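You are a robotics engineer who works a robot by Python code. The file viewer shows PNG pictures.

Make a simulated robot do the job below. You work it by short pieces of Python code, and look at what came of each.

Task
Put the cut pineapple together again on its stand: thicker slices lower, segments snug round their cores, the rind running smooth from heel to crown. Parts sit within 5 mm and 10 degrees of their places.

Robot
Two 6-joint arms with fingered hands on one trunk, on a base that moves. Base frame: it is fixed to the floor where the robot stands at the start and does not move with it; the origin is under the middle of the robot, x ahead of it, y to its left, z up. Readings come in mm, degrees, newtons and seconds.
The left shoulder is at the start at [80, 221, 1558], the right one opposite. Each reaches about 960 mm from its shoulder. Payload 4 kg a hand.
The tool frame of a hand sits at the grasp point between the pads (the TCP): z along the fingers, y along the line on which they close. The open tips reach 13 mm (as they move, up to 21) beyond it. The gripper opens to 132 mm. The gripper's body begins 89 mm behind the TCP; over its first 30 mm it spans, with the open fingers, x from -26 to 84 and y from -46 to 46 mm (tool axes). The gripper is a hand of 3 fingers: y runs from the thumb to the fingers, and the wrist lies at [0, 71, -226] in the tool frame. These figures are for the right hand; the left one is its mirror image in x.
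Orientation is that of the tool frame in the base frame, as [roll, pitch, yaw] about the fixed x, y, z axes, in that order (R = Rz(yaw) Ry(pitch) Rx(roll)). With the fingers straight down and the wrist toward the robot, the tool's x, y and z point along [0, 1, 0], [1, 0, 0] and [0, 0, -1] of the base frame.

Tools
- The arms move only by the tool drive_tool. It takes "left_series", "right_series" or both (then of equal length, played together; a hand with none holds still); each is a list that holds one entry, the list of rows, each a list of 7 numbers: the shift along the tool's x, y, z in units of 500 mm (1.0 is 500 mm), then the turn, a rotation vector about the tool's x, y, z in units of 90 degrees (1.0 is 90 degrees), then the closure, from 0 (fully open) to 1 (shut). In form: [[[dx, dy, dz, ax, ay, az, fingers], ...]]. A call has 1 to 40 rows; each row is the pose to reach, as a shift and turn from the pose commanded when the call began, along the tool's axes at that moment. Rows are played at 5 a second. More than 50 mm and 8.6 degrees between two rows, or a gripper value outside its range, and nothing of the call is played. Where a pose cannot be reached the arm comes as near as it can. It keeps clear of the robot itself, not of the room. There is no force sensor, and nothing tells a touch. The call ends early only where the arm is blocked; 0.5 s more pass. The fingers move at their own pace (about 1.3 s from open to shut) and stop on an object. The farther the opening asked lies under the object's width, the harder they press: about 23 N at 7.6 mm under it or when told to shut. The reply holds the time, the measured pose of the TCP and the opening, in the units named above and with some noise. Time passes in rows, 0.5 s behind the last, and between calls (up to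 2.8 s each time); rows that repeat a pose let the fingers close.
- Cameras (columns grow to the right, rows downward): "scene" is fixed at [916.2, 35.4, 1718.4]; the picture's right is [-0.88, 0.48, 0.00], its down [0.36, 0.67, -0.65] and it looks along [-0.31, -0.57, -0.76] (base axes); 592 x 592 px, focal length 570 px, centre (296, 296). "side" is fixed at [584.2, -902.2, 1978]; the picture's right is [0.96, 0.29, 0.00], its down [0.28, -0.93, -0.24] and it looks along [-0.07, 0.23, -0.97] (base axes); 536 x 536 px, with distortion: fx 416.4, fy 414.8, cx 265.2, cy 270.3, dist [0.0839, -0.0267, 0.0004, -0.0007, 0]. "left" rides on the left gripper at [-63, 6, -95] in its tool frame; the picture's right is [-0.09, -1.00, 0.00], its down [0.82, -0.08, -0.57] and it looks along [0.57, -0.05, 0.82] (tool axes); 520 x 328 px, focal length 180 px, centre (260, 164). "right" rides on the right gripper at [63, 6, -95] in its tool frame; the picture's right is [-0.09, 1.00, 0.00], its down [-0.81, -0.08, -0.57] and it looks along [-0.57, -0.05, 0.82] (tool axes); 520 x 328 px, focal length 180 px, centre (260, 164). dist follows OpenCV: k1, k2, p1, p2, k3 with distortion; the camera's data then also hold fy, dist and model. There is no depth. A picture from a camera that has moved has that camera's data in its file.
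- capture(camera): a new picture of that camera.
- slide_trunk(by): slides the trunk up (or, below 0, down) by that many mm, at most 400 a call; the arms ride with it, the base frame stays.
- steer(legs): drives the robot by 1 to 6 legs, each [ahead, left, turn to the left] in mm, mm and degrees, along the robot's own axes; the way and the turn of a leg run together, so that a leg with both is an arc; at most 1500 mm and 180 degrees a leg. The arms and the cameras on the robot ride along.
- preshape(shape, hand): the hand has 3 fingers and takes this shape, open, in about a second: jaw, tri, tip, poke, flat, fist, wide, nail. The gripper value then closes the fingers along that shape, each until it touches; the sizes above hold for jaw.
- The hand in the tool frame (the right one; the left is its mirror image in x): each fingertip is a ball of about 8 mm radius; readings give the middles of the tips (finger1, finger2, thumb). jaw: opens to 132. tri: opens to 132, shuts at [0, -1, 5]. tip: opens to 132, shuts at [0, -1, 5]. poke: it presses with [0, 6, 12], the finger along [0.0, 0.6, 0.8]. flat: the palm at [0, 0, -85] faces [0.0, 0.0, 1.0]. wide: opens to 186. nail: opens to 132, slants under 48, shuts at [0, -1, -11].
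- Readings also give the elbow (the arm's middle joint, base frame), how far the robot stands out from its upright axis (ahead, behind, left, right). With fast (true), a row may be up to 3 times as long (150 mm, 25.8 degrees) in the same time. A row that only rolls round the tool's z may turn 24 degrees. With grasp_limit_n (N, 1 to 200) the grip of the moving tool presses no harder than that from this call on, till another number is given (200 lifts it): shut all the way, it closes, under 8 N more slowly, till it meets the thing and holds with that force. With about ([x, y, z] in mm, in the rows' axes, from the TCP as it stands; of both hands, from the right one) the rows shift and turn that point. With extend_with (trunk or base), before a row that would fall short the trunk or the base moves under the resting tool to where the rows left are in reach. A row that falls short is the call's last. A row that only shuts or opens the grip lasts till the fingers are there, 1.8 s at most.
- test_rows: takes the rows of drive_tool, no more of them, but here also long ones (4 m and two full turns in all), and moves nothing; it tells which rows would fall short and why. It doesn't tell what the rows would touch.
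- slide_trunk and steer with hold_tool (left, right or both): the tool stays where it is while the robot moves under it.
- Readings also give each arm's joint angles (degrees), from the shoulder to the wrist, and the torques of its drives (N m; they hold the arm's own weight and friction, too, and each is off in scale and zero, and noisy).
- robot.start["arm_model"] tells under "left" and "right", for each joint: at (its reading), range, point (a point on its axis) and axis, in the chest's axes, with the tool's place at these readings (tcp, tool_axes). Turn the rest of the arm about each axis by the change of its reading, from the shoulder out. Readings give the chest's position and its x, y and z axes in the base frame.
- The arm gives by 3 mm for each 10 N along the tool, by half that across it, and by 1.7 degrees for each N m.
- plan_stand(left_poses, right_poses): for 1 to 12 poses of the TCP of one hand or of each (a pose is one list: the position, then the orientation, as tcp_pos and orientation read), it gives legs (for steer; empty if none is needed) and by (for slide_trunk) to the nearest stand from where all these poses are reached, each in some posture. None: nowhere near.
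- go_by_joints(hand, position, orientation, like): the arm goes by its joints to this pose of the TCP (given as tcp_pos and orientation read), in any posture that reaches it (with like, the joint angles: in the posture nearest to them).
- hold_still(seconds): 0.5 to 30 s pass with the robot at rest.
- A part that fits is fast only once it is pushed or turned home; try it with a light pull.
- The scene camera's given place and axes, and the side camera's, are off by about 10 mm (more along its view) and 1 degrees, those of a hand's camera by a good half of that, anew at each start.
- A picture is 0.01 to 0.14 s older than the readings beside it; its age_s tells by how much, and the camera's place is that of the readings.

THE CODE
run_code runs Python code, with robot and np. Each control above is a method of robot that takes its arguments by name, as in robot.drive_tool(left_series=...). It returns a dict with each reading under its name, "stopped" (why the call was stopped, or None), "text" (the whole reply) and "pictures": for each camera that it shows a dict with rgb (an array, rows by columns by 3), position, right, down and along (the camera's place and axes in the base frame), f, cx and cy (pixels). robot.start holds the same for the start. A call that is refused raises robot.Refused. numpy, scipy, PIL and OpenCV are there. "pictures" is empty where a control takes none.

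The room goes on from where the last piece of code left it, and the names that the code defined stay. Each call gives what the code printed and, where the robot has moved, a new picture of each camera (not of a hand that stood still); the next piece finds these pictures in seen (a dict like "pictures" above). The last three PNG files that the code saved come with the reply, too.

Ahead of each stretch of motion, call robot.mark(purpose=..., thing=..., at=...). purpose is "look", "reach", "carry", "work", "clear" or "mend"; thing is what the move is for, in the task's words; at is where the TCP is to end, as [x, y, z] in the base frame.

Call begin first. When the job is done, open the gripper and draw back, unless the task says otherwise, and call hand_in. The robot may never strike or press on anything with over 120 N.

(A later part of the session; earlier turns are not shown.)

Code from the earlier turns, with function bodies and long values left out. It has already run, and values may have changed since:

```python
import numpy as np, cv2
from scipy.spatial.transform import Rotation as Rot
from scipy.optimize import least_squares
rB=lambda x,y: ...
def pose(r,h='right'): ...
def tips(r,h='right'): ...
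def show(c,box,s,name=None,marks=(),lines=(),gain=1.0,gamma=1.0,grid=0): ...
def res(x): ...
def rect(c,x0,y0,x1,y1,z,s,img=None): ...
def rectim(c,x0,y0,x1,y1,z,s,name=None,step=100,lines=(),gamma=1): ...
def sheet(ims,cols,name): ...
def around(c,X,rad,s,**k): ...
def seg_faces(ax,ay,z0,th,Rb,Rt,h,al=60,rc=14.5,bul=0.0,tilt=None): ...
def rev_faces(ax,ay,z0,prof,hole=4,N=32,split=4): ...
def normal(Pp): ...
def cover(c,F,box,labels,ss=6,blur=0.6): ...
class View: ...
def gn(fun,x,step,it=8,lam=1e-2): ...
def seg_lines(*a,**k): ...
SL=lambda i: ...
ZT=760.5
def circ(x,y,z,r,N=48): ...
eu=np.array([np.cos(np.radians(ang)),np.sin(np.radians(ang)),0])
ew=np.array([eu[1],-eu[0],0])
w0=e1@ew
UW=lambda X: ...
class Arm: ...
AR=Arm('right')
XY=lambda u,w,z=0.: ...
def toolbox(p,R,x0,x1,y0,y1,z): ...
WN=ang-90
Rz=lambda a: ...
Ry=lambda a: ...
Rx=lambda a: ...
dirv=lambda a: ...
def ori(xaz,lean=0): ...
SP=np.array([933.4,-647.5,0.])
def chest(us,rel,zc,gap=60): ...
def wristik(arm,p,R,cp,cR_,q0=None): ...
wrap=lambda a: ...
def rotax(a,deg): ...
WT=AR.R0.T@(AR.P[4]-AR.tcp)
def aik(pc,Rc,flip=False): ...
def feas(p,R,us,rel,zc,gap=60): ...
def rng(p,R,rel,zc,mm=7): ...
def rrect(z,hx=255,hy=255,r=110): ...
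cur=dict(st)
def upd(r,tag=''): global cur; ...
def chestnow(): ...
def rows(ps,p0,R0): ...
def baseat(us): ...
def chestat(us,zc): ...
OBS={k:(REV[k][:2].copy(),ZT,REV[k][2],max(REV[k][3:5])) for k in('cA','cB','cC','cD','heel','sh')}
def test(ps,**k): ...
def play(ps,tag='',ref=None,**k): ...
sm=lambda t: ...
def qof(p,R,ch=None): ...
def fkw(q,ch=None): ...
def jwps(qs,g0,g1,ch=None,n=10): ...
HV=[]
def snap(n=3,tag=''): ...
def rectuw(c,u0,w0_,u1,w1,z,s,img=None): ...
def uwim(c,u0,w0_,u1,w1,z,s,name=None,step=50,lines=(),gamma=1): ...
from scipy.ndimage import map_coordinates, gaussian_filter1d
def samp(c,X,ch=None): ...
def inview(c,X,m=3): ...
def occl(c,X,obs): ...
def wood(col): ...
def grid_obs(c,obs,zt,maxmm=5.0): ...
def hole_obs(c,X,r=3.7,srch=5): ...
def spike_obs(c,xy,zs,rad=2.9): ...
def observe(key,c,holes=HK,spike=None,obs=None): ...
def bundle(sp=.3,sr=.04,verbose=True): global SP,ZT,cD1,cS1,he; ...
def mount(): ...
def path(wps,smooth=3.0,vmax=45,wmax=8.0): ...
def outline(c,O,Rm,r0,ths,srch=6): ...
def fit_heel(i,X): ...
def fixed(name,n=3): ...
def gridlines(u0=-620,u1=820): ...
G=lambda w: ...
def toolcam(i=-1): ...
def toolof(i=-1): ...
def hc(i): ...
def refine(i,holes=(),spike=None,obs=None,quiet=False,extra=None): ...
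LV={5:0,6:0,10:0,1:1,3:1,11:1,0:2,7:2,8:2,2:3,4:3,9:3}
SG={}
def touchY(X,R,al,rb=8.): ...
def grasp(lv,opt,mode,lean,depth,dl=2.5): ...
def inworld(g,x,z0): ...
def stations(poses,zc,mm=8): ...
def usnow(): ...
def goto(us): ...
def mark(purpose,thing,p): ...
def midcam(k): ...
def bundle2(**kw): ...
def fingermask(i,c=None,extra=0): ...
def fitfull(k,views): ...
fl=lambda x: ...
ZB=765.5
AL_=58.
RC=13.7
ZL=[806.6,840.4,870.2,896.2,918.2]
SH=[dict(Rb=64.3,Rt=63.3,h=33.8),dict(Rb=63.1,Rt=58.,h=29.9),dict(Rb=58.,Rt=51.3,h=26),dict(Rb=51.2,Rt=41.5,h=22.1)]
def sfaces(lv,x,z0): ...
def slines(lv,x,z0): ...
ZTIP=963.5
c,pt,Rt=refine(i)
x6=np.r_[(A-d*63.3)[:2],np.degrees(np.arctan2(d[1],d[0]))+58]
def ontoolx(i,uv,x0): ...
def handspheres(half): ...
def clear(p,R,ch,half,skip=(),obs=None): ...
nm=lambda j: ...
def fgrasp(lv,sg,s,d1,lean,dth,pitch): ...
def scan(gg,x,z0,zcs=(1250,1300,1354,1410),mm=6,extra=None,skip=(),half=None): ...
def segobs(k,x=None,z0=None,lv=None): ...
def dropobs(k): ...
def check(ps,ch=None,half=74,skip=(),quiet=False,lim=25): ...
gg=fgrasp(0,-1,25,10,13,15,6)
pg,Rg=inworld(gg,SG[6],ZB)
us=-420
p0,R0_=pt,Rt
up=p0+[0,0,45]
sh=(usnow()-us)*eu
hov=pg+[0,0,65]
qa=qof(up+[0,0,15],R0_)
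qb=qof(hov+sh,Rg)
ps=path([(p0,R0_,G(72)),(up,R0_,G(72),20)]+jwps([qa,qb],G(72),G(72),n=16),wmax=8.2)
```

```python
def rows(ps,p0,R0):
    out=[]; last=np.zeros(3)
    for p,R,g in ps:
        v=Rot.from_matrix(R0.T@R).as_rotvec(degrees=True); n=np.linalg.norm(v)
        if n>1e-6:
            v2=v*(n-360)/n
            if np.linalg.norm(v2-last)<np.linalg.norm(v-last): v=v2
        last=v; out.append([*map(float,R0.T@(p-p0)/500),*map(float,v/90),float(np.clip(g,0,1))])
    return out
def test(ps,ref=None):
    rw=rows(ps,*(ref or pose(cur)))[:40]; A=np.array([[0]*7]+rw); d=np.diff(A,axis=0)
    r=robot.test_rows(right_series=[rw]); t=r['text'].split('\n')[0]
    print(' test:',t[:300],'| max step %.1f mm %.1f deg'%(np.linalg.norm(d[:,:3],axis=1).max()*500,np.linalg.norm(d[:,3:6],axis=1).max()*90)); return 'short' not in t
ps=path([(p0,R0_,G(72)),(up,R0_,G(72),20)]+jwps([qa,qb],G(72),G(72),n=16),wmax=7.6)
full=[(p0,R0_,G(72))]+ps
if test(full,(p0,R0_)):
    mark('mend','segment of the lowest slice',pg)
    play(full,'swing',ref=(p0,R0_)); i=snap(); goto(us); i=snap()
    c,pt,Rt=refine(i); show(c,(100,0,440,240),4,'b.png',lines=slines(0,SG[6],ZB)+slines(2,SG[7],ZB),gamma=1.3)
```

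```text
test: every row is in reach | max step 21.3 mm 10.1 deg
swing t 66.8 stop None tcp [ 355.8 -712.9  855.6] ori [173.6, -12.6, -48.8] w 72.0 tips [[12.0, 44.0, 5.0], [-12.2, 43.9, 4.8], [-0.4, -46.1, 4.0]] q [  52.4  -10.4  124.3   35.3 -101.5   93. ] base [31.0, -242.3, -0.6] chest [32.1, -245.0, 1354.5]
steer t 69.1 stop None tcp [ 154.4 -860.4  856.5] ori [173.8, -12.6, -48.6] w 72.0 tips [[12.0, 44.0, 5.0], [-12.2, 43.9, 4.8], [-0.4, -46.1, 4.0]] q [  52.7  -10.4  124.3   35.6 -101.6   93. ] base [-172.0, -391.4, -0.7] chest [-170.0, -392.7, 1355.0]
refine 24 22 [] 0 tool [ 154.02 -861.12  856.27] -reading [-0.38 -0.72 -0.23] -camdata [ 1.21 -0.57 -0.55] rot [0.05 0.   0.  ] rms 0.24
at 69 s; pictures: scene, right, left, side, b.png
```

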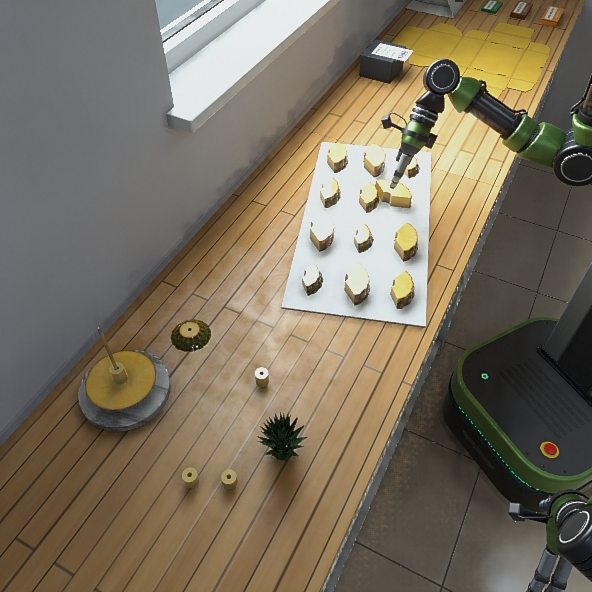

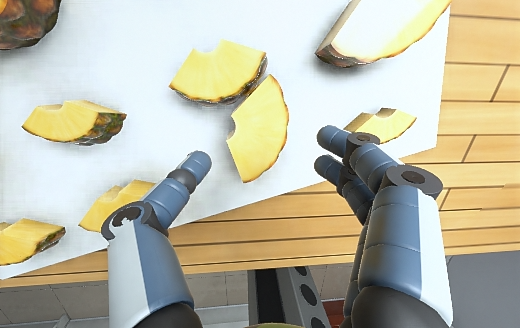

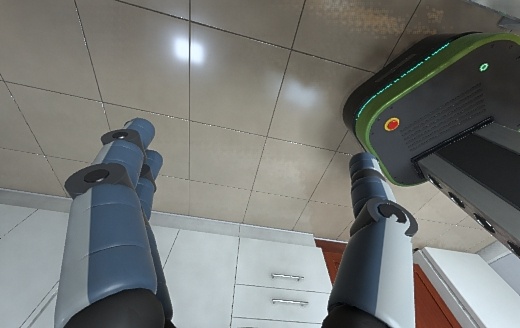

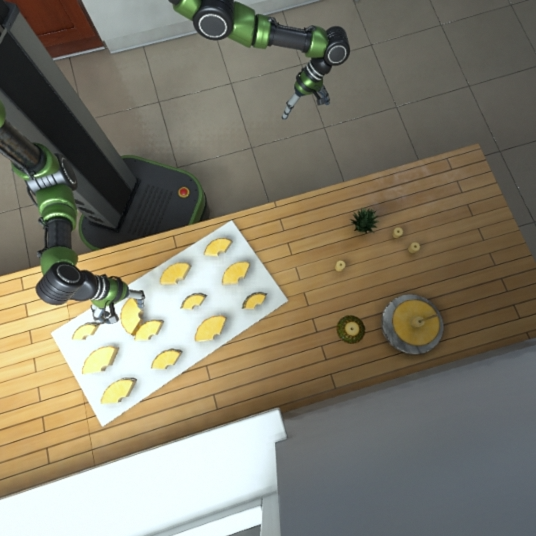

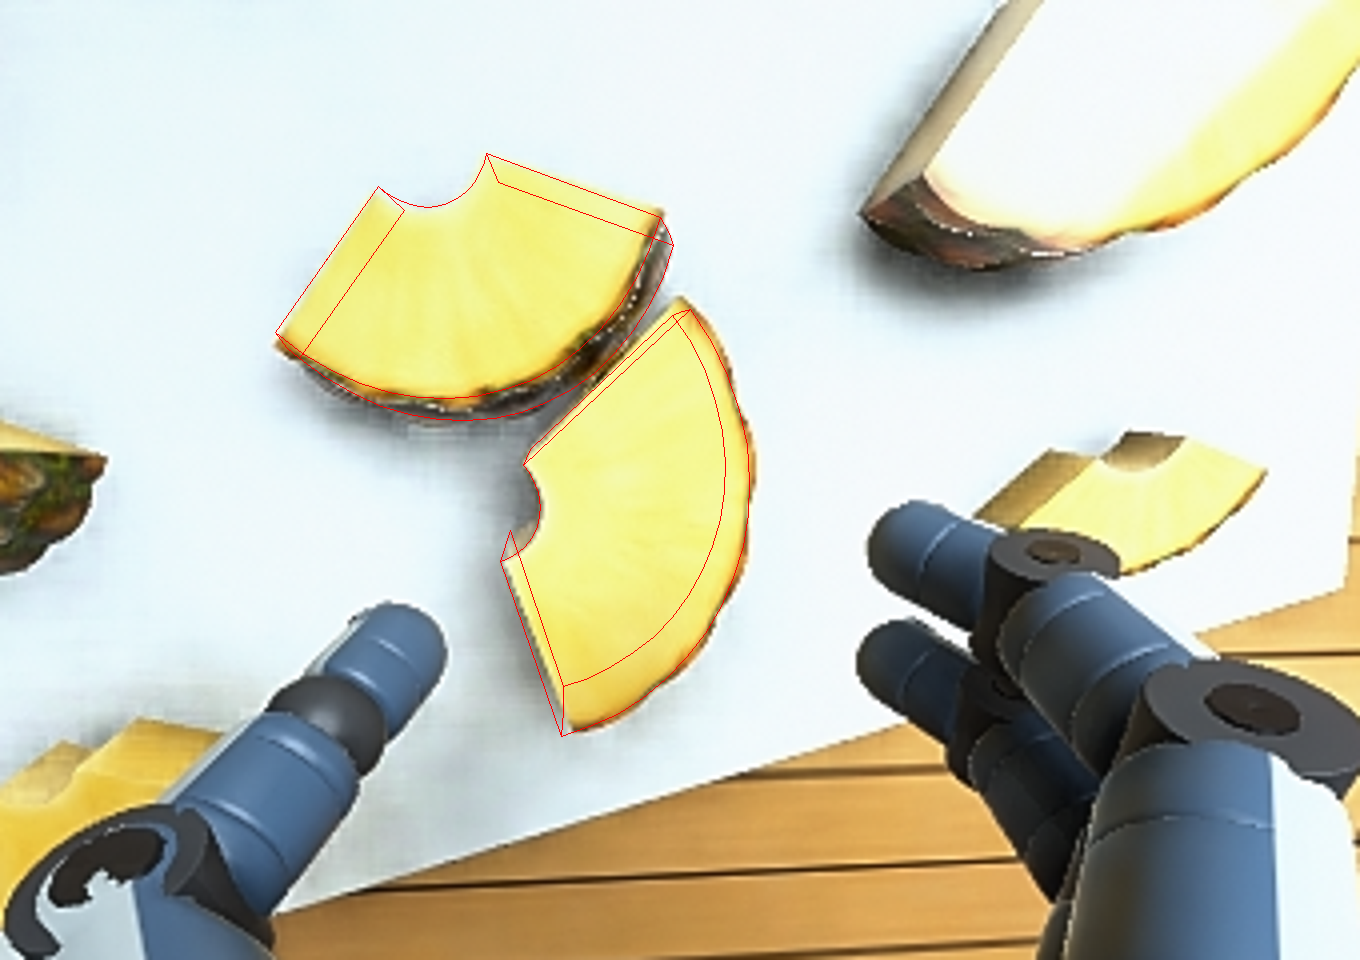

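```python
def segmask(c,lv,x,z0,pad=2):
    m=np.zeros(c.img.shape[:2],np.uint8); uv=c.proj(np.concatenate(slines(lv,x,z0))).astype(np.float32)
    for f,_ in sfaces(lv,x,z0): cv2.fillPoly(m,[np.round(c.proj(f)).astype(np.int32)],1)
    return cv2.dilate(m,np.ones((2*pad+1,2*pad+1),np.uint8))>0
def fitseg(lv,x,z0,views,freez=False,it=6):
    x=np.r_[x[:3],z0]; mk=lambda y:sfaces(lv,y,y[3] if freez else z0); n=4 if freez else 3
    for rep in range(2):
        V=[(View(c,mk(x),bl,3,4 if c.f<200 else 8,m),w) for c,m,bl,w in views]
        y,e=gn(lambda y:np.concatenate([w*v.res(mk(y)) for v,w in V]),x[:n],[.4,.4,.7,.4][:n],it=it); x[:n]=y
    return (x if freez else x[:3]),e
x,e=fitseg(0,SG[6],ZB,[(c,fingermask(i)|segmask(c,2,SG[7],ZB,1),.5,1)]); print(x,e,SG[6]); SG[6]=x
show(c,(200,60,320,200),6,'a.png',lines=slines(0,SG[6],ZB),gamma=1.3)
pg,Rg=inworld(gg,SG[6],ZB); print(gg[2])
ps=path([(pt,Rt,G(72)),(pg+[0,0,25],Rg,G(72),20),(pg,Rg,G(72),10)],smooth=2); check(ps,half=45,skip=('s6',))
play(ps,'down',ref=(pt,Rt)); i=snap(); c,pt,Rt=refine(i); print(pt-pg)
show(c,(160,50,380,240),5,'b.png',lines=slines(0,SG[6],ZB),marks=list(pt+HV[i]['tips']@Rt.T),gamma=1.3)
```

```text
[ 189.9 -852.6  200.6] 17.277204400751227 [ 189.7 -852.7  197.6]
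53.650000000001725
 n 7 margins [ 54.  53.  24. 129.  14.  80.] minJ4 116 step 3.0 qend [ 53. -13. 116.  35. -93.  84.] {'table': '14 thumb r6'}
down t 70.8 stop None tcp [ 150.3 -851.7  792.2] ori [173.8, -12.9, -46.0] w 72.0 tips [[12.0, 44.0, 5.0], [-12.2, 43.9, 4.8], [-0.4, -46.1, 4.0]] q [ 53.  -13.7 116.4  35.3 -93.9  83.9] base [-171.9, -391.4, -0.6] chest [-168.5, -393.6, 1354.1]
refine 25 17 [] 0 tool [ 150.35 -852.28  792.74] -reading [ 0.05 -0.58  0.54] -camdata [-0.13  0.65 -0.28] rot [-0.02  0.01 -0.  ] rms 0.07
[1.3 1.1 0.4]
at 71 s; pictures: scene, right, side, a.png, b.png
```

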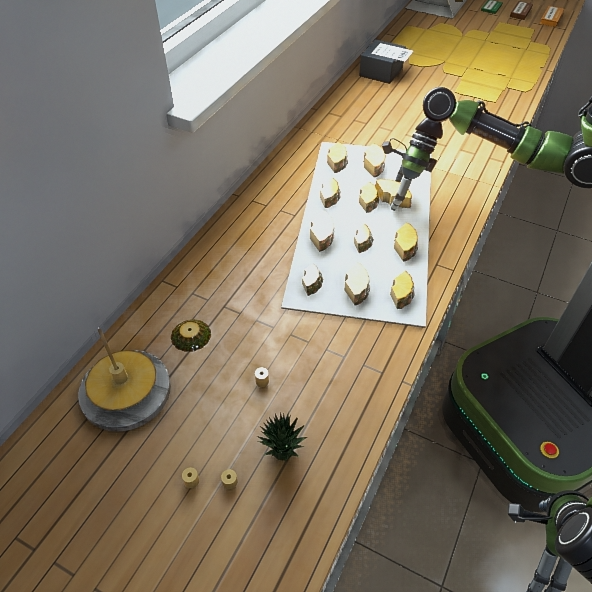

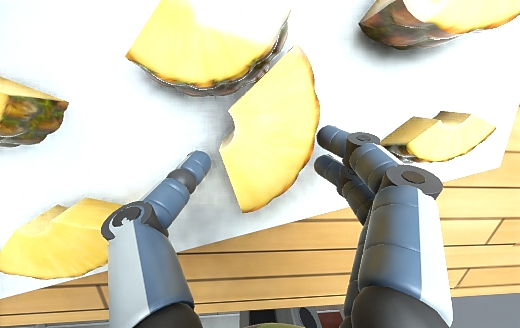

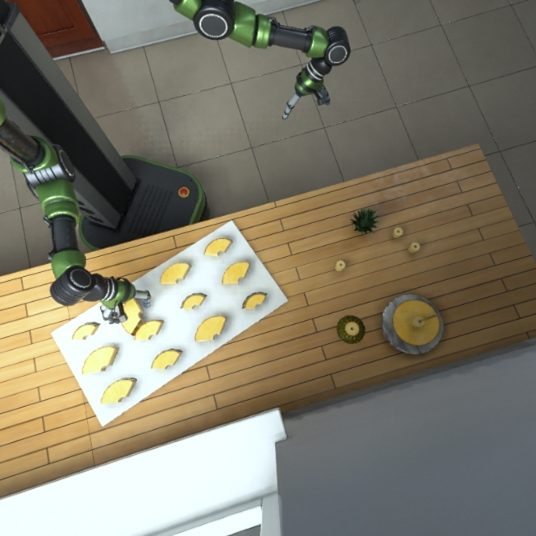

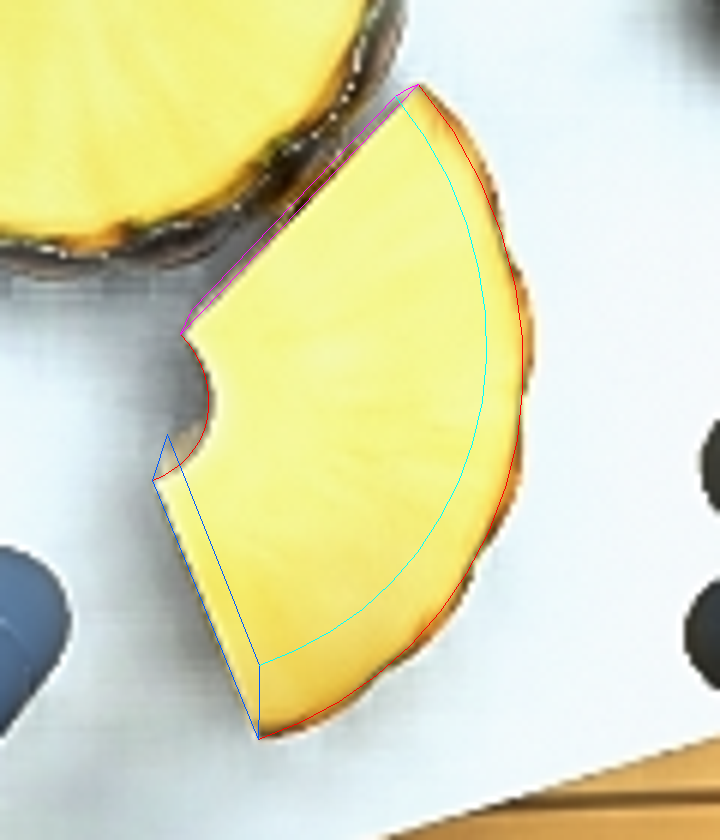

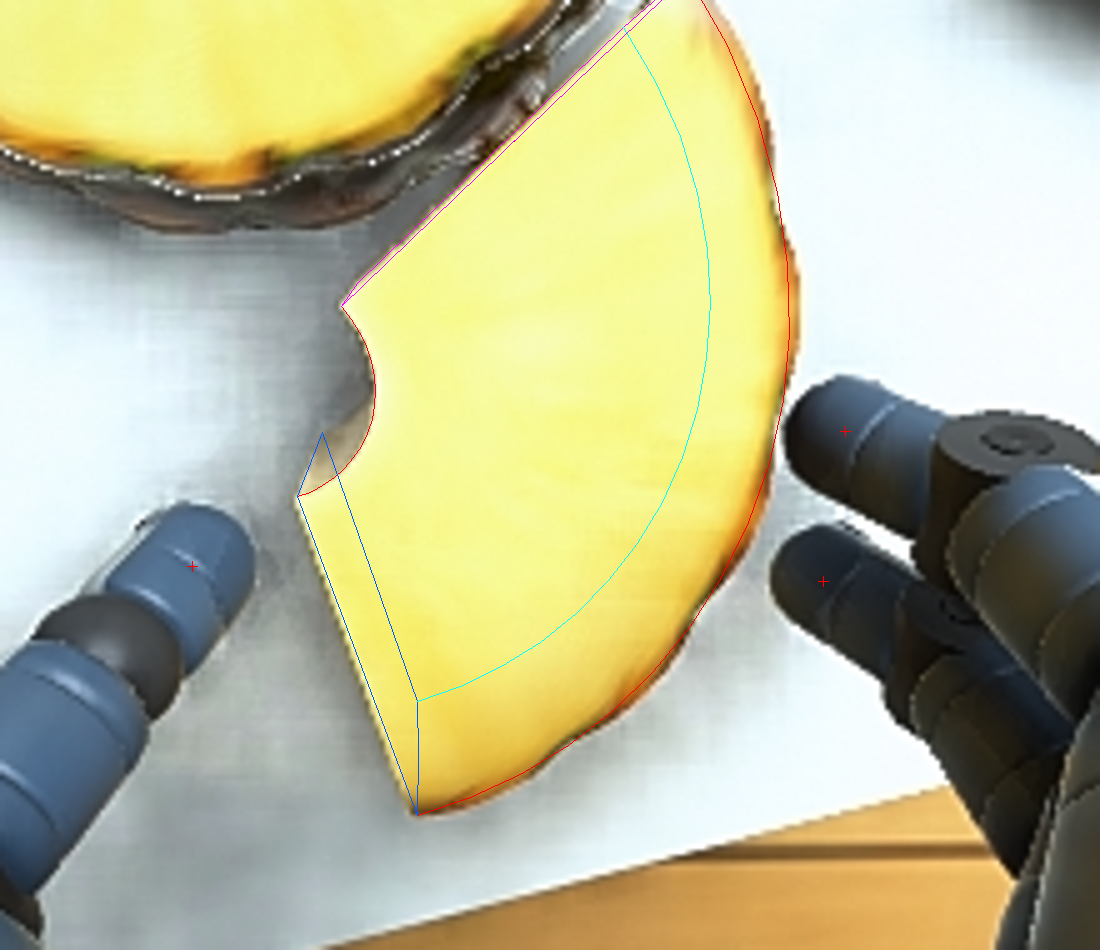

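```python
pc_=pt+(pg-pt)*[1,1,0]
play([(pc_,Rt,G(72)),(pc_,Rt,1)],'grip',ref=(pt,Rt),grasp_limit_n=7.5); i=snap(); c,pt,Rt=refine(i)
x,e=fitseg(0,SG[6],ZB,[(c,fingermask(i)|segmask(c,2,SG[7],ZB,1),.5,1)]); print(x,e,SG[6])
show(c,(160,35,380,240),5,'b.png',lines=slines(0,SG[6],ZB),marks=list(pt+HV[i]['tips']@Rt.T),gamma=1.3)
```

```text
grip t 72.3 stop None tcp [ 149.2 -853.3  792.3] ori [173.8, -12.9, -46.0] w 52.9 tips [[12.1, 39.8, 4.8], [-12.1, 28.3, 6.6], [-0.7, -36.4, 4.3]] q [ 53.2 -13.8 116.3  35.3 -93.9  83.7] base [-171.9, -391.4, -0.6] chest [-168.6, -393.6, 1354.1]
refine 26 16 [] 0 tool [ 148.51 -853.15  791.96] -reading [-0.69  0.15 -0.34] -camdata [ 0.97 -0.66  0.23] rot [-0.01  0.01 -0.  ] rms 0.15
[ 191.5 -852.6  199.1] 16.236701386748297 [ 189.9 -852.6  200.6]
at 72 s; pictures: scene, right, side, b.png
```

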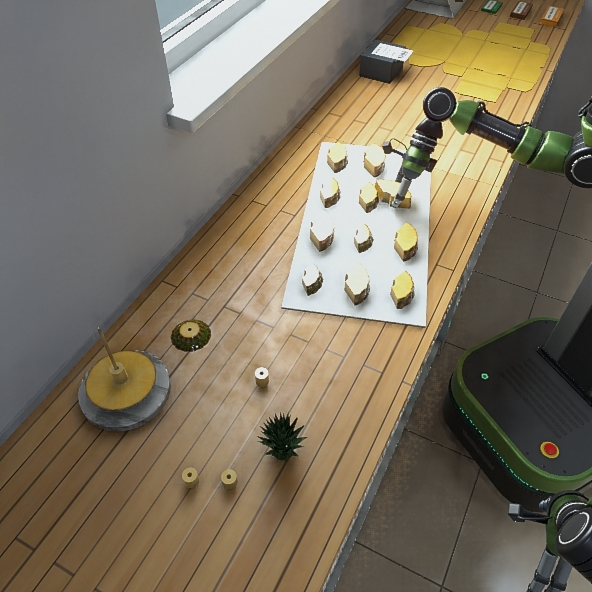

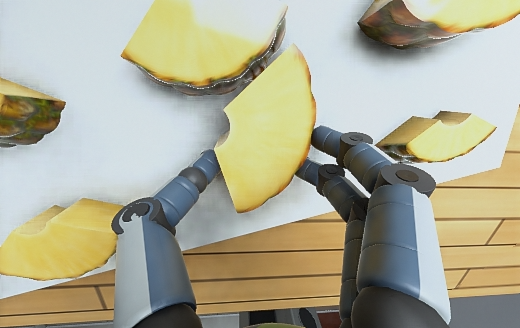

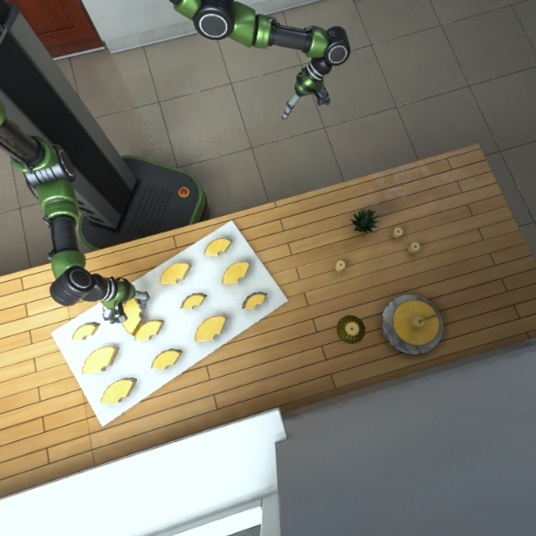

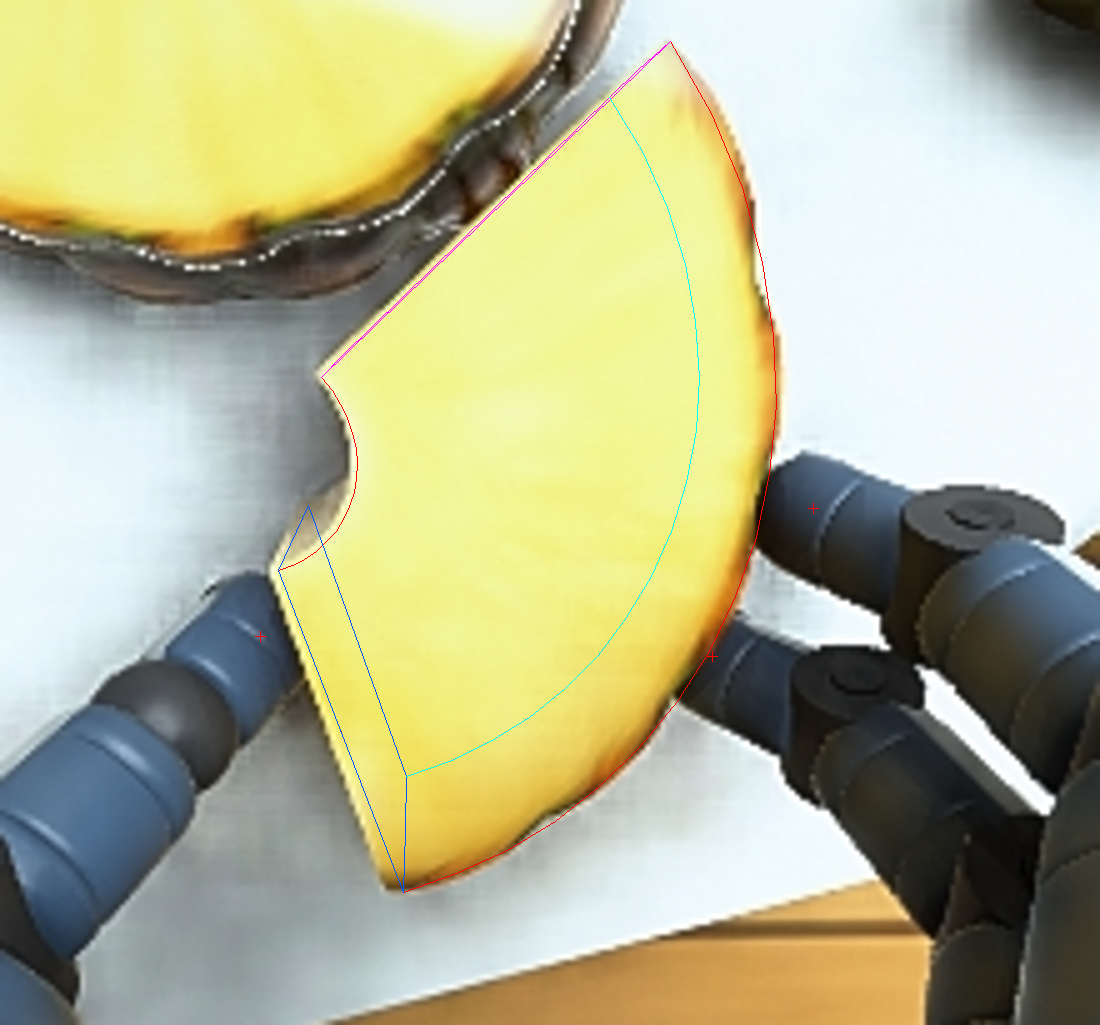

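```python
def tipsinseg(i,x,z0):
    _,p,R=HV[i]['ref']; o=[]
    for X in p+HV[i]['tips']@R.T:
        v=Rz(-x[2])@(X-np.r_[x[:2],z0]); o.append((round(float(np.hypot(*v[:2])),1),round(float(np.degrees(np.arctan2(v[1],v[0]))),1),round(float(v[2]),1)))
    return o
print(tipsinseg(i,x,ZB)); ig=i; xg=x.copy()
mark('carry','segment of the lowest slice',inworld(gg,np.r_[SP[:2],WN+300],ZL[0])[0])
away=dirv(xg[2]-32)*2
play(path([(pt,Rt,1),(pt+away+[0,0,12],Rt,1,5)],smooth=1.5),'lift',ref=(pt,Rt)); i=snap(); c,p2,R2=refine(i)
d=p2-pt; show(c,(160,35,380,240),5,'b.png',lines=slines(0,xg+[d[0],d[1],0],ZB+d[2]),marks=list(p2+HV[i]['tips']@R2.T),gamma=1.3)
```

```text
[(73.5, 11.0, 28.7), (72.5, -9.1, 20.4), (28.7, -74.0, 18.3)]
lift t 73.4 stop None tcp [ 146.5 -852.1  803.6] ori [173.8, -12.9, -46.0] w 48.7 tips [[12.5, 36.2, 5.0], [-12.1, 26.8, 4.4], [0.3, -32.9, 4.3]] q [ 53.7 -13.8 118.2  35.5 -95.7  84.5] base [-171.9, -391.4, -0.6] chest [-168.4, -393.7, 1354.1]
refine 27 16 [] 0 tool [ 146.13 -853.25  803.64] -reading [-0.37 -1.15  0.04] -camdata [ 1.11  0.08 -0.41] rot [ 0.01 -0.   -0.04] rms 0.24
at 73 s; pictures: scene, right, side, b.png
```

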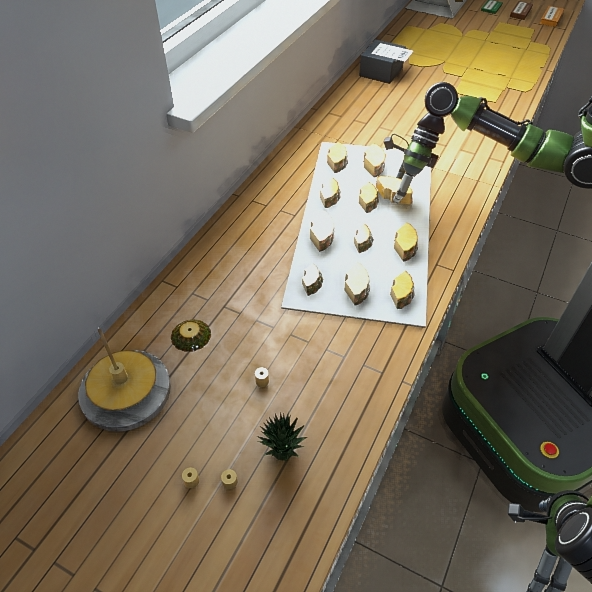

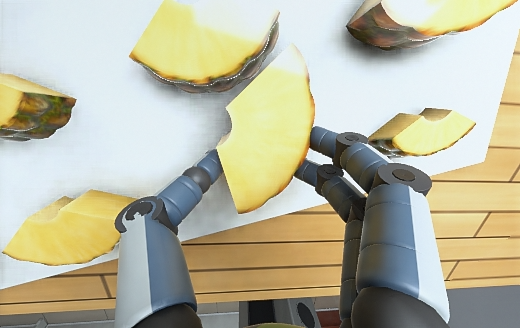

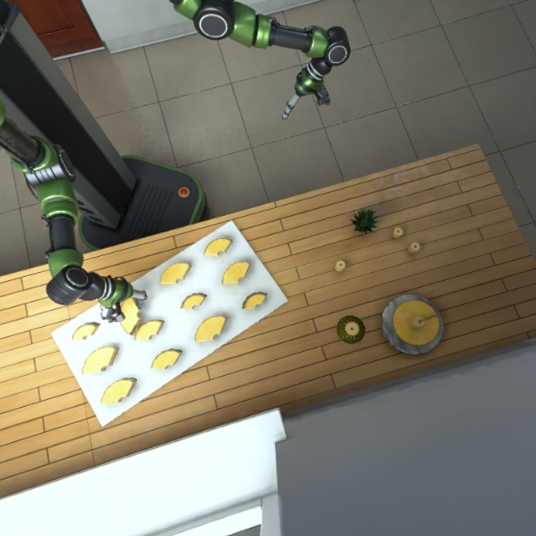

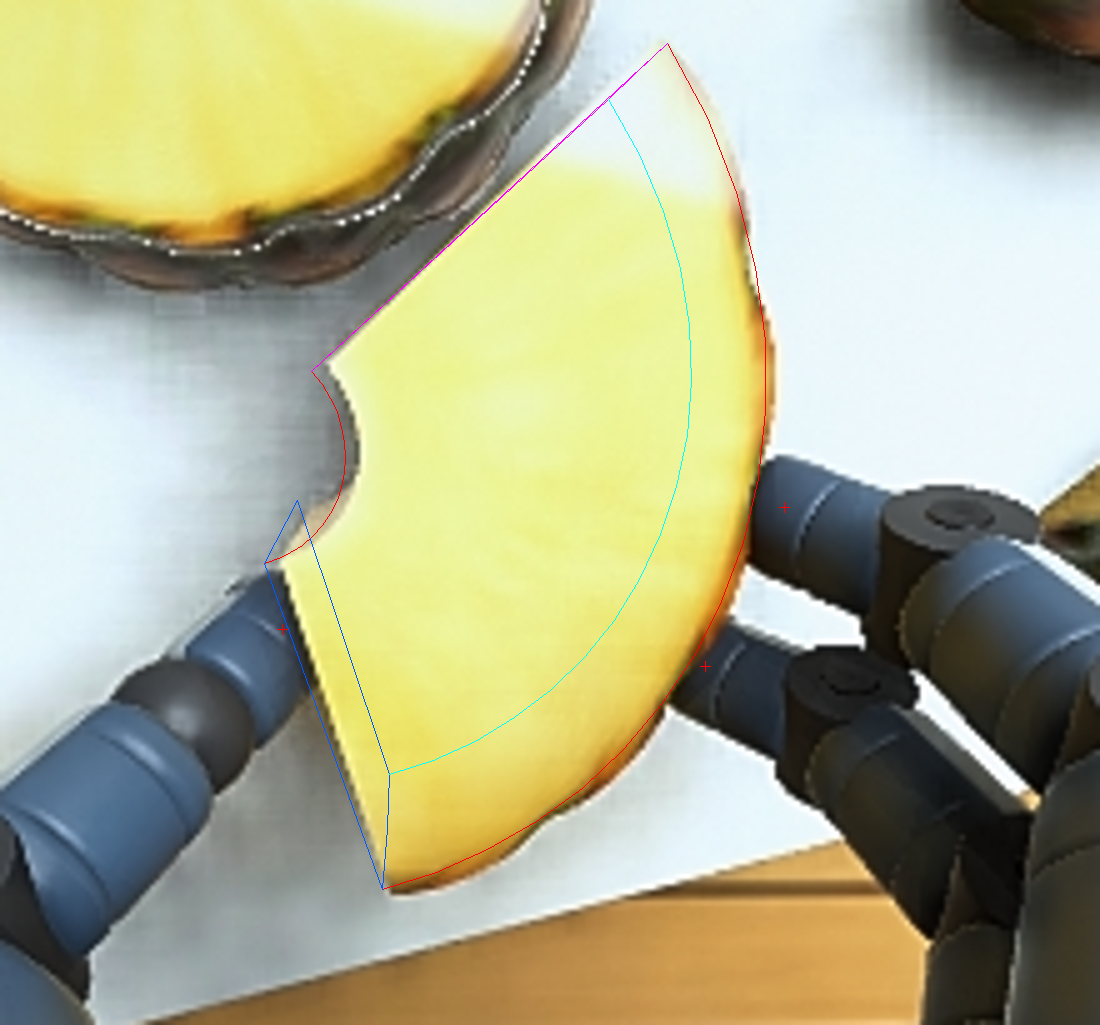

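```python
def Tfaces(lv,O,Rm): return [(f@Rm.T+O,l) for f,l in sfaces(lv,np.zeros(3),0)]
def Tlines(lv,O,Rm): return [L@Rm.T+O for L in slines(lv,np.zeros(3),0)]
def fit6(lv,O,Rm,views,sig=(2,2,1.5,2,2,3),it=6,wp=25):
    cen=np.array([SH[lv]['Rb']*.57,0,SH[lv]['h']*.7])
    def T(y):
        Q=Rot.from_rotvec(np.radians(y[3:])).as_matrix(); m=O+Rm@cen; return m+y[:3]-Q@Rm@cen,Q@Rm
    y=np.zeros(6)
    for rep in range(2):
        V=[(View(c,Tfaces(lv,*T(y)),bl,3,4 if c.f<200 else 8,m),w) for c,m,bl,w in views]
        def f(y):
            F=Tfaces(lv,*T(y)); return np.concatenate([w*v.res(F) for v,w in V]+[y/np.array(sig)*wp*6])
        y,e=gn(f,y,[.4,.4,.5,.7,.7,.7],it=it)
    O2,R2=T(y); print('fit6',y,'e %.1f'%e,'tilt',np.degrees(R2[:2,2])); return O2,R2
def handmask(c,p,R,half,ch=None):
    "where the hand and arm may hide things in a fixed camera"
    m=np.zeros(c.img.shape[:2],np.uint8); HS=handspheres(half); ch=ch or chestnow(); q=qof(p,R,ch); J=AR.fk(q,True)[2]@ch[1].T+ch[0]
    C=np.r_[p+HS[:,:3]@R.T,[J[2]+(J[4]-J[2])*t for t in np.linspace(0,1,10)],[J[1]+(J[2]-J[1])*t for t in np.linspace(0,1,8)]]; r=np.r_[HS[:,3]+2.5,[66]*10,[75]*8]
    for X,rr in zip(C,r):
        z=(X-c.pos)@c.R[:,2]
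        if z>50: u,v=c.proj(X); cv2.circle(m,(int(u),int(v)),int(np.ceil(rr*c.f/z*1.08)),1,-1)
    return m>0
O=np.r_[xg[:2],ZB]+d; Rm=Rz(xg[2]); cSn=fixed('scene',3)
O,Rm=fit6(0,O,Rm,[(c,fingermask(i)|segmask(c,2,SG[7],ZB,1),.5,1)])
print(O-np.r_[xg[:2],ZB]-d)
inh=(R2.T@(O-p2),R2.T@Rm)
sheet([show(c,(190,35,350,230),4,lines=Tlines(0,O,Rm),gamma=1.3),around(cSn,O+Rm@[30,0,20],28,13,lines=Tlines(0,O,Rm))],2,'a.png')
def toolfor(inh,O,Rm): R=Rm@inh[1].T; return O-R@inh[0],R
pp,Rp=toolfor(inh,SP+[0,0,ZL[0]],Rz(WN+300))
for u in(110,130,150,170,190): print(u,end=''); check([(pp,Rp),(pp+[0,0,45]+dirv(WN+300)*25,Rp)],chestat(u,1354),half=36,lim=70,skip=('stand','heel'))
```

```text
fit6 [-0.4 -0.  -4.6  4.5 -1.2 -0.4] e 13.6 tilt [-1.2 -4.5]
[ 0.1  1.5 -2.9]
110 n 2 margins [ 67.  78.  39. 132.  13. 122.] minJ4 41 step 7.0 qend [  40.   46.   48.   32. -102.   50.] {'table': '57 thumb r0', 'wall': '66 finger r1', 'spike': '4 cam r0', 'core': '6 thumb r0'}
130 n 2 margins [ 65.  80.  43. 132.  11. 123.] minJ4 45 step 7.0 qend [  42.   44.   51.   32. -104.   49.] {'table': '57 thumb r0', 'wall': '66 finger r1', 'spike': '4 cam r0', 'core': '6 thumb r0'}
150 n 2 margins [ 63.  81.  45. 132.   9. 124.] minJ4 47 step 7.0 qend [  44.   43.   53.   32. -106.   48.] {'table': '57 thumb r0', 'wall': '66 finger r1', 'spike': '4 cam r0', 'core': '6 thumb r0'}
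170 n 2 margins [ 61.  82.  47. 132.   8. 125.] minJ4 49 step 7.0 qend [  46.   42.   54.   32. -107.   47.] {'table': '57 thumb r0', 'wall': '66 finger r1', 'spike': '4 cam r0', 'core': '6 thumb r0'}
190 n 2 margins [ 60.  82.  49. 132.   6. 126.] minJ4 51 step 6.0 qend [  47.   42.   56.   32. -109.   46.] {'table': '57 thumb r0', 'wall': '66 finger r1', 'spike': '4 cam r0', 'core': '6 thumb r0'}
at 73 s; pictures: a.png
```

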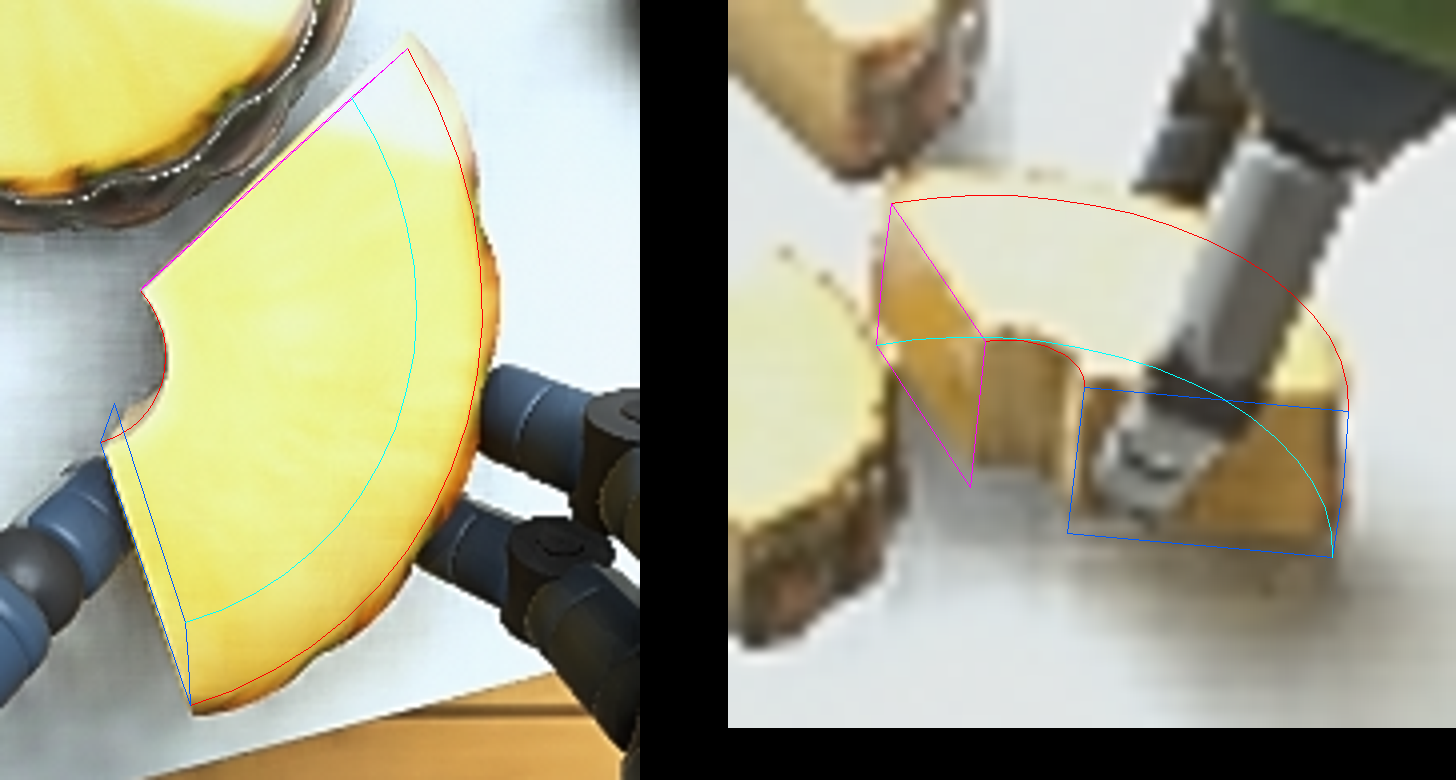

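```python
def edgefit(c,lv,O,Rm,mask=None,pinch=None,srch=3.5,rind=.5,verbose=True,it=3):
    "top outline of a segment; frees x, y, turn (and a squeeze along pinch)"
    s_=SH[lv]; h=s_['h']; P_=[];N_=[];K_=[]
    for sg in(1,-1):
        for s in np.arange(RC+2,s_['Rt']-3,2.): P_.append(dirv(sg*AL_)*s); N_.append(dirv(sg*(AL_+90))); K_.append(0)
    for a in np.arange(-46,47,7.): P_.append(dirv(a)*RC); N_.append(-dirv(a)); K_.append(1)
    for a in np.arange(-54,55,3.): P_.append(dirv(a)*(s_['Rt']+.3)); N_.append(dirv(a)); K_.append(2)
    P_=np.array(P_)+[0,0,h]; N_=np.array(N_); K_=np.array(K_); cen=np.array([s_['Rb']*.57,0,h]); O=O.copy(); Rm=Rm.copy(); sq=0; ts=np.arange(-srch,srch+.01,.15)
    for rep in range(it):
        X=P_@Rm.T+O; N=N_@Rm.T; T_=np.cross(Rm[:,2],N); m=O+Rm@cen; pv=np.zeros(3) if pinch is None else pinch
        X=X-sq*((X-m)@pv)[:,None]*pv
        Gd=X[:,None,None]+ts[None,:,None,None]*N[:,None,None]+np.array([-.8,0,.8])[None,None,:,None]*T_[:,None,None]
        I=samp(c,Gd).mean(2); gr=np.linalg.norm(gaussian_filter1d(I,3,axis=1,order=1),axis=2)*np.exp(-.5*(ts/(srch*(1 if rep==0 else .5)))**2); j=gr.argmax(1); pk=gr.max(1)
        wt=np.maximum(gr-.6*pk[:,None],0)*(abs(np.arange(len(ts))[None]-j[:,None])<9); t=(wt*ts).sum(1)/np.maximum(wt.sum(1),1e-9)
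        ok=(pk>.7)&(j>1)&(j<len(ts)-2)&inview(c,X,2)
        if mask is not None:
            uv=np.clip(c.proj(X).astype(int),0,np.array(mask.shape[::-1])-1); ok&=~mask[uv[:,1],uv[:,0]]
        A=np.c_[N@Rm[:,0],N@Rm[:,1],np.cross(X-m,N)@Rm[:,2]*np.pi/180,-((X-m)@pv)*(N@pv)/100]; w_=np.where(K_==2,rind,1.)*ok
        so=least_squares(lambda y:np.r_[w_*(A@y-t)/.4,(sq*100+y[3]-(2 if pinch is not None else 0))/1.5,y[:3]/5],np.zeros(4),loss='soft_l1'); y=so.x
        Q=rotax(Rm[:,2],y[2]); O=m+Rm[:,:2]@y[:2]+Q@(O-m); Rm=Q@Rm; sq+=y[3]/100
    e=(A@y-t)
    if verbose: print(' edgefit O',O,'az %.1f'%np.degrees(np.arctan2(Rm[1,0],Rm[0,0])),'squeeze %.1f%%'%(sq*100),'n',[int((ok&(K_==k)).sum()) for k in range(3)],'rms',[round(float(np.sqrt(np.mean(e[ok&(K_==k)]**2))),2) if (ok&(K_==k)).any() else None for k in range(3)])
    return O,Rm
hz=lambda v:np.r_[v[:2],0]/np.linalg.norm(v[:2])
edgefit(HV[25]['ref'][0],0,np.r_[SG[6][:2],ZB],Rz(SG[6][2])); print(SG[6])
O,Rm=edgefit(c,0,np.r_[xg[:2],ZB]+d,Rz(xg[2]),pinch=hz(R2[:,1]))
inh=(R2.T@(O-p2),R2.T@Rm); print(inh[0])
sheet([show(c,(190,35,350,230),4,lines=Tlines(0,O,Rm),gamma=1.3),around(cSn,O+Rm@[30,0,20],28,13,lines=Tlines(0,O,Rm))],2,'a.png')
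pp,Rp=toolfor(inh,SP+[0,0,ZL[0]],Rz(WN+300))
for u in(110,130,150,170): print(u,end=''); check([(pp,Rp),(pp+[0,0,45]+dirv(WN+300)*25,Rp)],chestat(u,1354),half=34,lim=70,skip=('stand','heel'))
```

```text
edgefit O [ 190.3 -852.3  765.5] az -159.4 squeeze 0.0% n [46, 14, 37] rms [0.24, 0.24, 0.97]
[ 189.9 -852.6  200.6]
 edgefit O [ 188.9 -853.5  777.2] az -160.7 squeeze 2.1% n [46, 14, 37] rms [0.28, 0.62, 1.11]
[ 23.3 -33.9  28.9]
110 n 2 margins [ 66.  72.  26. 130.  14. 122.] minJ4 28 step 10.0 qend [  41.   51.   38.   34. -101.   50.] {'table': '56 thumb r0', 'wall': '51 wrist r1', 'spike': '12 cam r0', 'core': '7 thumb r0'}
130 n 2 margins [ 64.  75.  31. 130.  11. 123.] minJ4 33 step 8.0 qend [  43.   49.   41.   34. -104.   49.] {'table': '56 thumb r0', 'wall': '52 wrist r1', 'spike': '12 cam r0', 'core': '7 thumb r0'}
150 n 2 margins [ 63.  76.  35. 130.   9. 123.] minJ4 37 step 7.0 qend [  44.   48.   44.   34. -106.   49.] {'table': '56 thumb r0', 'wall': '52 wrist r1', 'spike': '12 cam r0', 'core': '7 thumb r0'}
170 n 2 margins [ 61.  77.  38. 131.   8. 124.] minJ4 40 step 7.0 qend [  46.   47.   46.   33. -107.   48.] {'table': '56 thumb r0', 'wall': '52 wrist r1', 'spike': '12 cam r0', 'core': '7 thumb r0'}
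at 73 s; pictures: a.png
```

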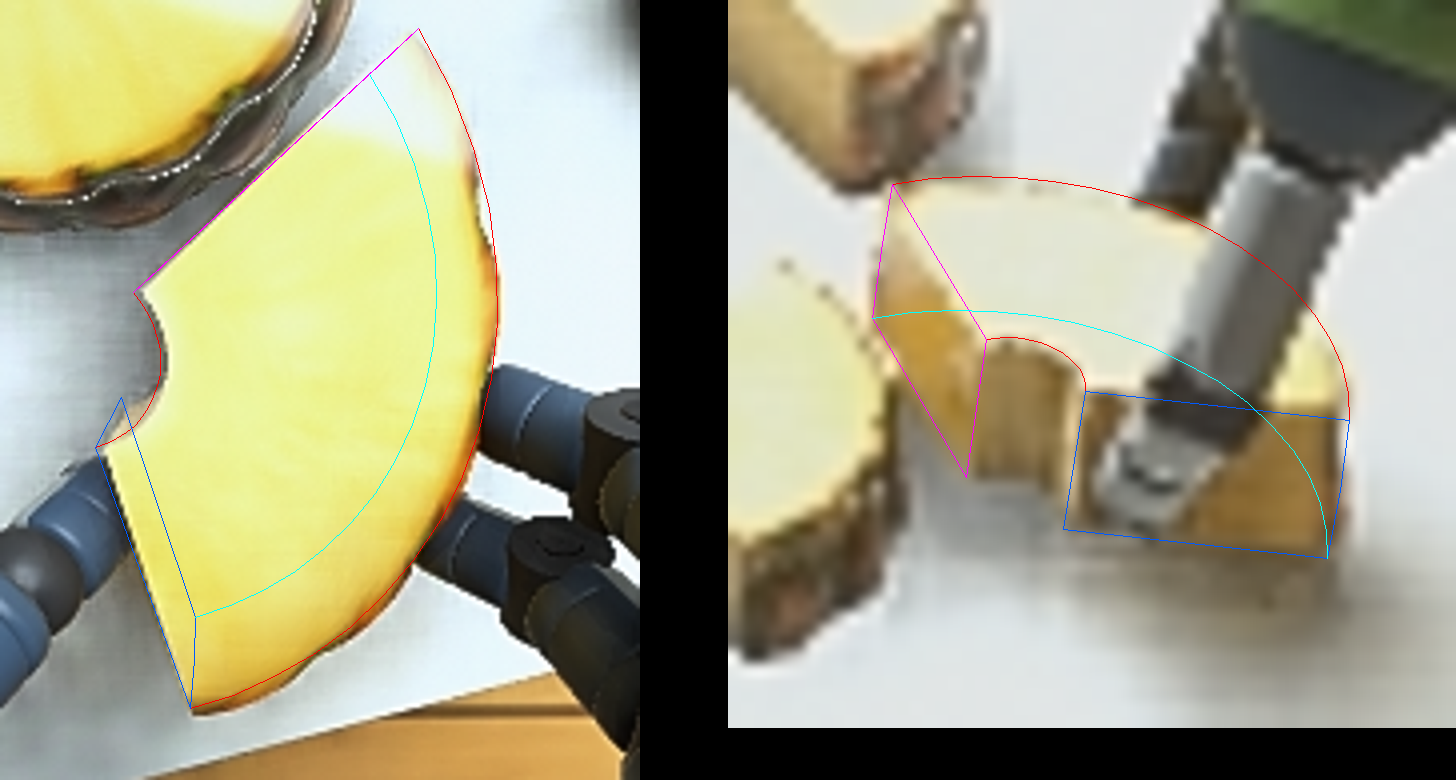

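```python
def heldclear(ps,inh,lv,skip=(),lim=25):
    pts_=np.concatenate(slines(lv,np.zeros(3),0)); pts_=np.r_[pts_,pts_*[1,1,0]]; best={}
    for i,(p,R,*_) in enumerate(ps):
        C=p+(pts_@inh[1].T+inh[0])@R.T; d={'table':C[:,2].min()-ZB,'wall':(617-(C@ew-w0)).min()}
        for k,(xy,z0,z1,rr) in OBS.items():
            k=k.split('.')[0]
            if k not in skip: d[k]=min(d.get(k,1e9),np.hypot(np.maximum(np.linalg.norm(C[:,:2]-xy,axis=1)-rr,0),np.maximum(C[:,2]-z1,0)).min())
        for k,v in d.items():
            if k not in best or v<best[k][0]: best[k]=(v,i)
    print('  held',{k:'%.0f r%d'%v for k,v in best.items() if v[0]<lim})
def drivecheck(p,R,us,half,inh=None,lv=0,zc=None):
    cp,cR_=chestnow(); ce=chestat(us,zc or cp[2])[0]; best={}; ps=[]
    for t in np.linspace(0,1,21):
        dv=(ce-cp)*t; ps.append((p+dv,R)); q,d=clear(p+dv,R,(cp+dv,cR_),half)
        for k,v in d.items():
            j=v.argmin(); k=k.split('.')[0]
            if k not in best or v[j]<best[k][0]: best[k]=(v[j],t,j)
    print('  drive',{k:'%.0f %s t%.2f'%(v[0],nm(v[2]),v[1]) for k,v in best.items() if v[0]<60})
    if inh: heldclear(ps,inh,lv,lim=50)
def shiftto(us): cp,_=chestnow(); return (cp-chestat(us,cp[2])[0])
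dropobs('s6'); us=125
pre=pp-45*ew-60*eu+[0,0,30]; tr=pre+shiftto(us)
ps=path([(p2,R2,1),(p2+[0,0,50],R2,1,20),(tr,Rp,1,40)]); check(ps,half=34); heldclear(ps,inh,0); drivecheck(tr,Rp,us,34,inh,0); test(ps,(p2,R2))
```

```text
n 13 margins [ 54.  53.  25. 125.   2.  84.] minJ4 65 step 9.0 qend [  44.   35.   65.   35. -112.   53.] {}
  held {'table': '15 r0', 's7': '5 r0'}
  drive {'sill': '57 wrist t0.00', 'heel': '54 thumb t1.00', 'spike': '45 cam t1.00'}
  held {'heel': '30 r20'}
 test: every row is in reach | max step 36.5 mm 6.1 deg
at 73 s; pictures: scene, side
```

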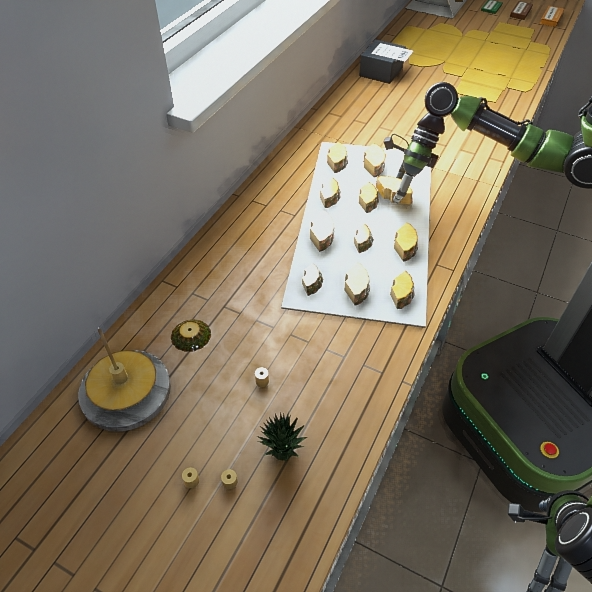

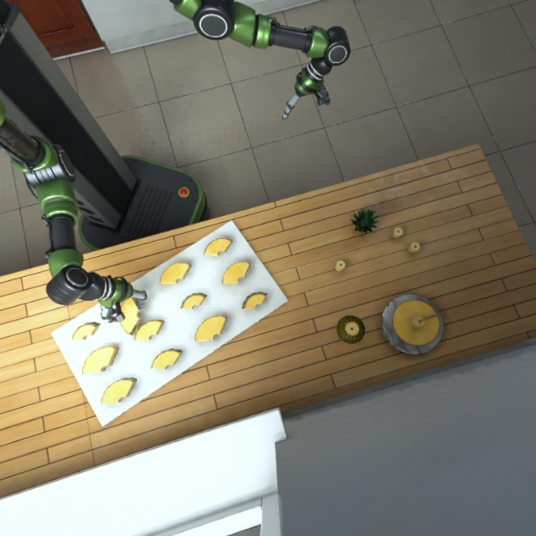

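```python
Rtr=Rz(-10)@Rp
ps=path([(p2,R2,1),(p2+[0,0,50],R2,1,20),(tr,Rtr,1,40)]); check(ps,half=34); drivecheck(tr,Rtr,us,34,inh,0)
play(ps,'carry',ref=(p2,R2)); i=snap(); goto(us); i=snap()
c,pt,Rt=refine(i,[],np.arange(860,950,10))
O=pt+Rt@inh[0]; Rm=Rt@inh[1]
show(c,(100,0,440,328),3,'b.png',lines=Tlines(0,O,Rm)+[circ(*SP[:2],ZL[0],63.3),circ(*SP[:2],ZL[1],13.1),np.array([SP+[0,0,z] for z in(840,ZTIP)])],gamma=.8)
```

```text
n 13 margins [ 54.  53.  25. 126.   6.  83.] minJ4 69 step 9.0 qend [  44.   32.   69.   37. -107.   63.] {}
  drive {'heel': '50 thumb t1.00', 'spike': '49 cam t1.00'}
  held {'heel': '30 r20'}
carry t 77.1 stop None tcp [ 379.7 -981.3  863.4] ori [173.8, -13.2, -11.6] w 48.6 tips [[12.5, 36.2, 5.0], [-11.8, 25.9, 5.0], [0.3, -32.9, 4.3]] q [  44.    31.8   70.3   36.9 -108.    63. ] base [-171.9, -391.4, -0.6] chest [-167.3, -393.3, 1355.5]
steer t 80.8 stop None tcp [ 824.9 -665.6  863.9] ori [173.8, -13.1, -11.6] w 48.6 tips [[12.5, 36.2, 5.0], [-11.8, 25.9, 5.0], [0.3, -32.9, 4.3]] q [  43.9   32.    70.2   36.9 -108.    63.2] base [273.3, -80.8, -0.5] chest [277.9, -78.7, 1355.3]
refine 29 77 [] 0 tool [ 824.78 -667.05  864.58] -reading [-0.12 -1.45  0.68] -camdata [1.77 0.5  0.87] rot [-0.02 -0.   -0.  ] rms 1.16
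at 81 s; pictures: scene, right, left, side, b.png
```

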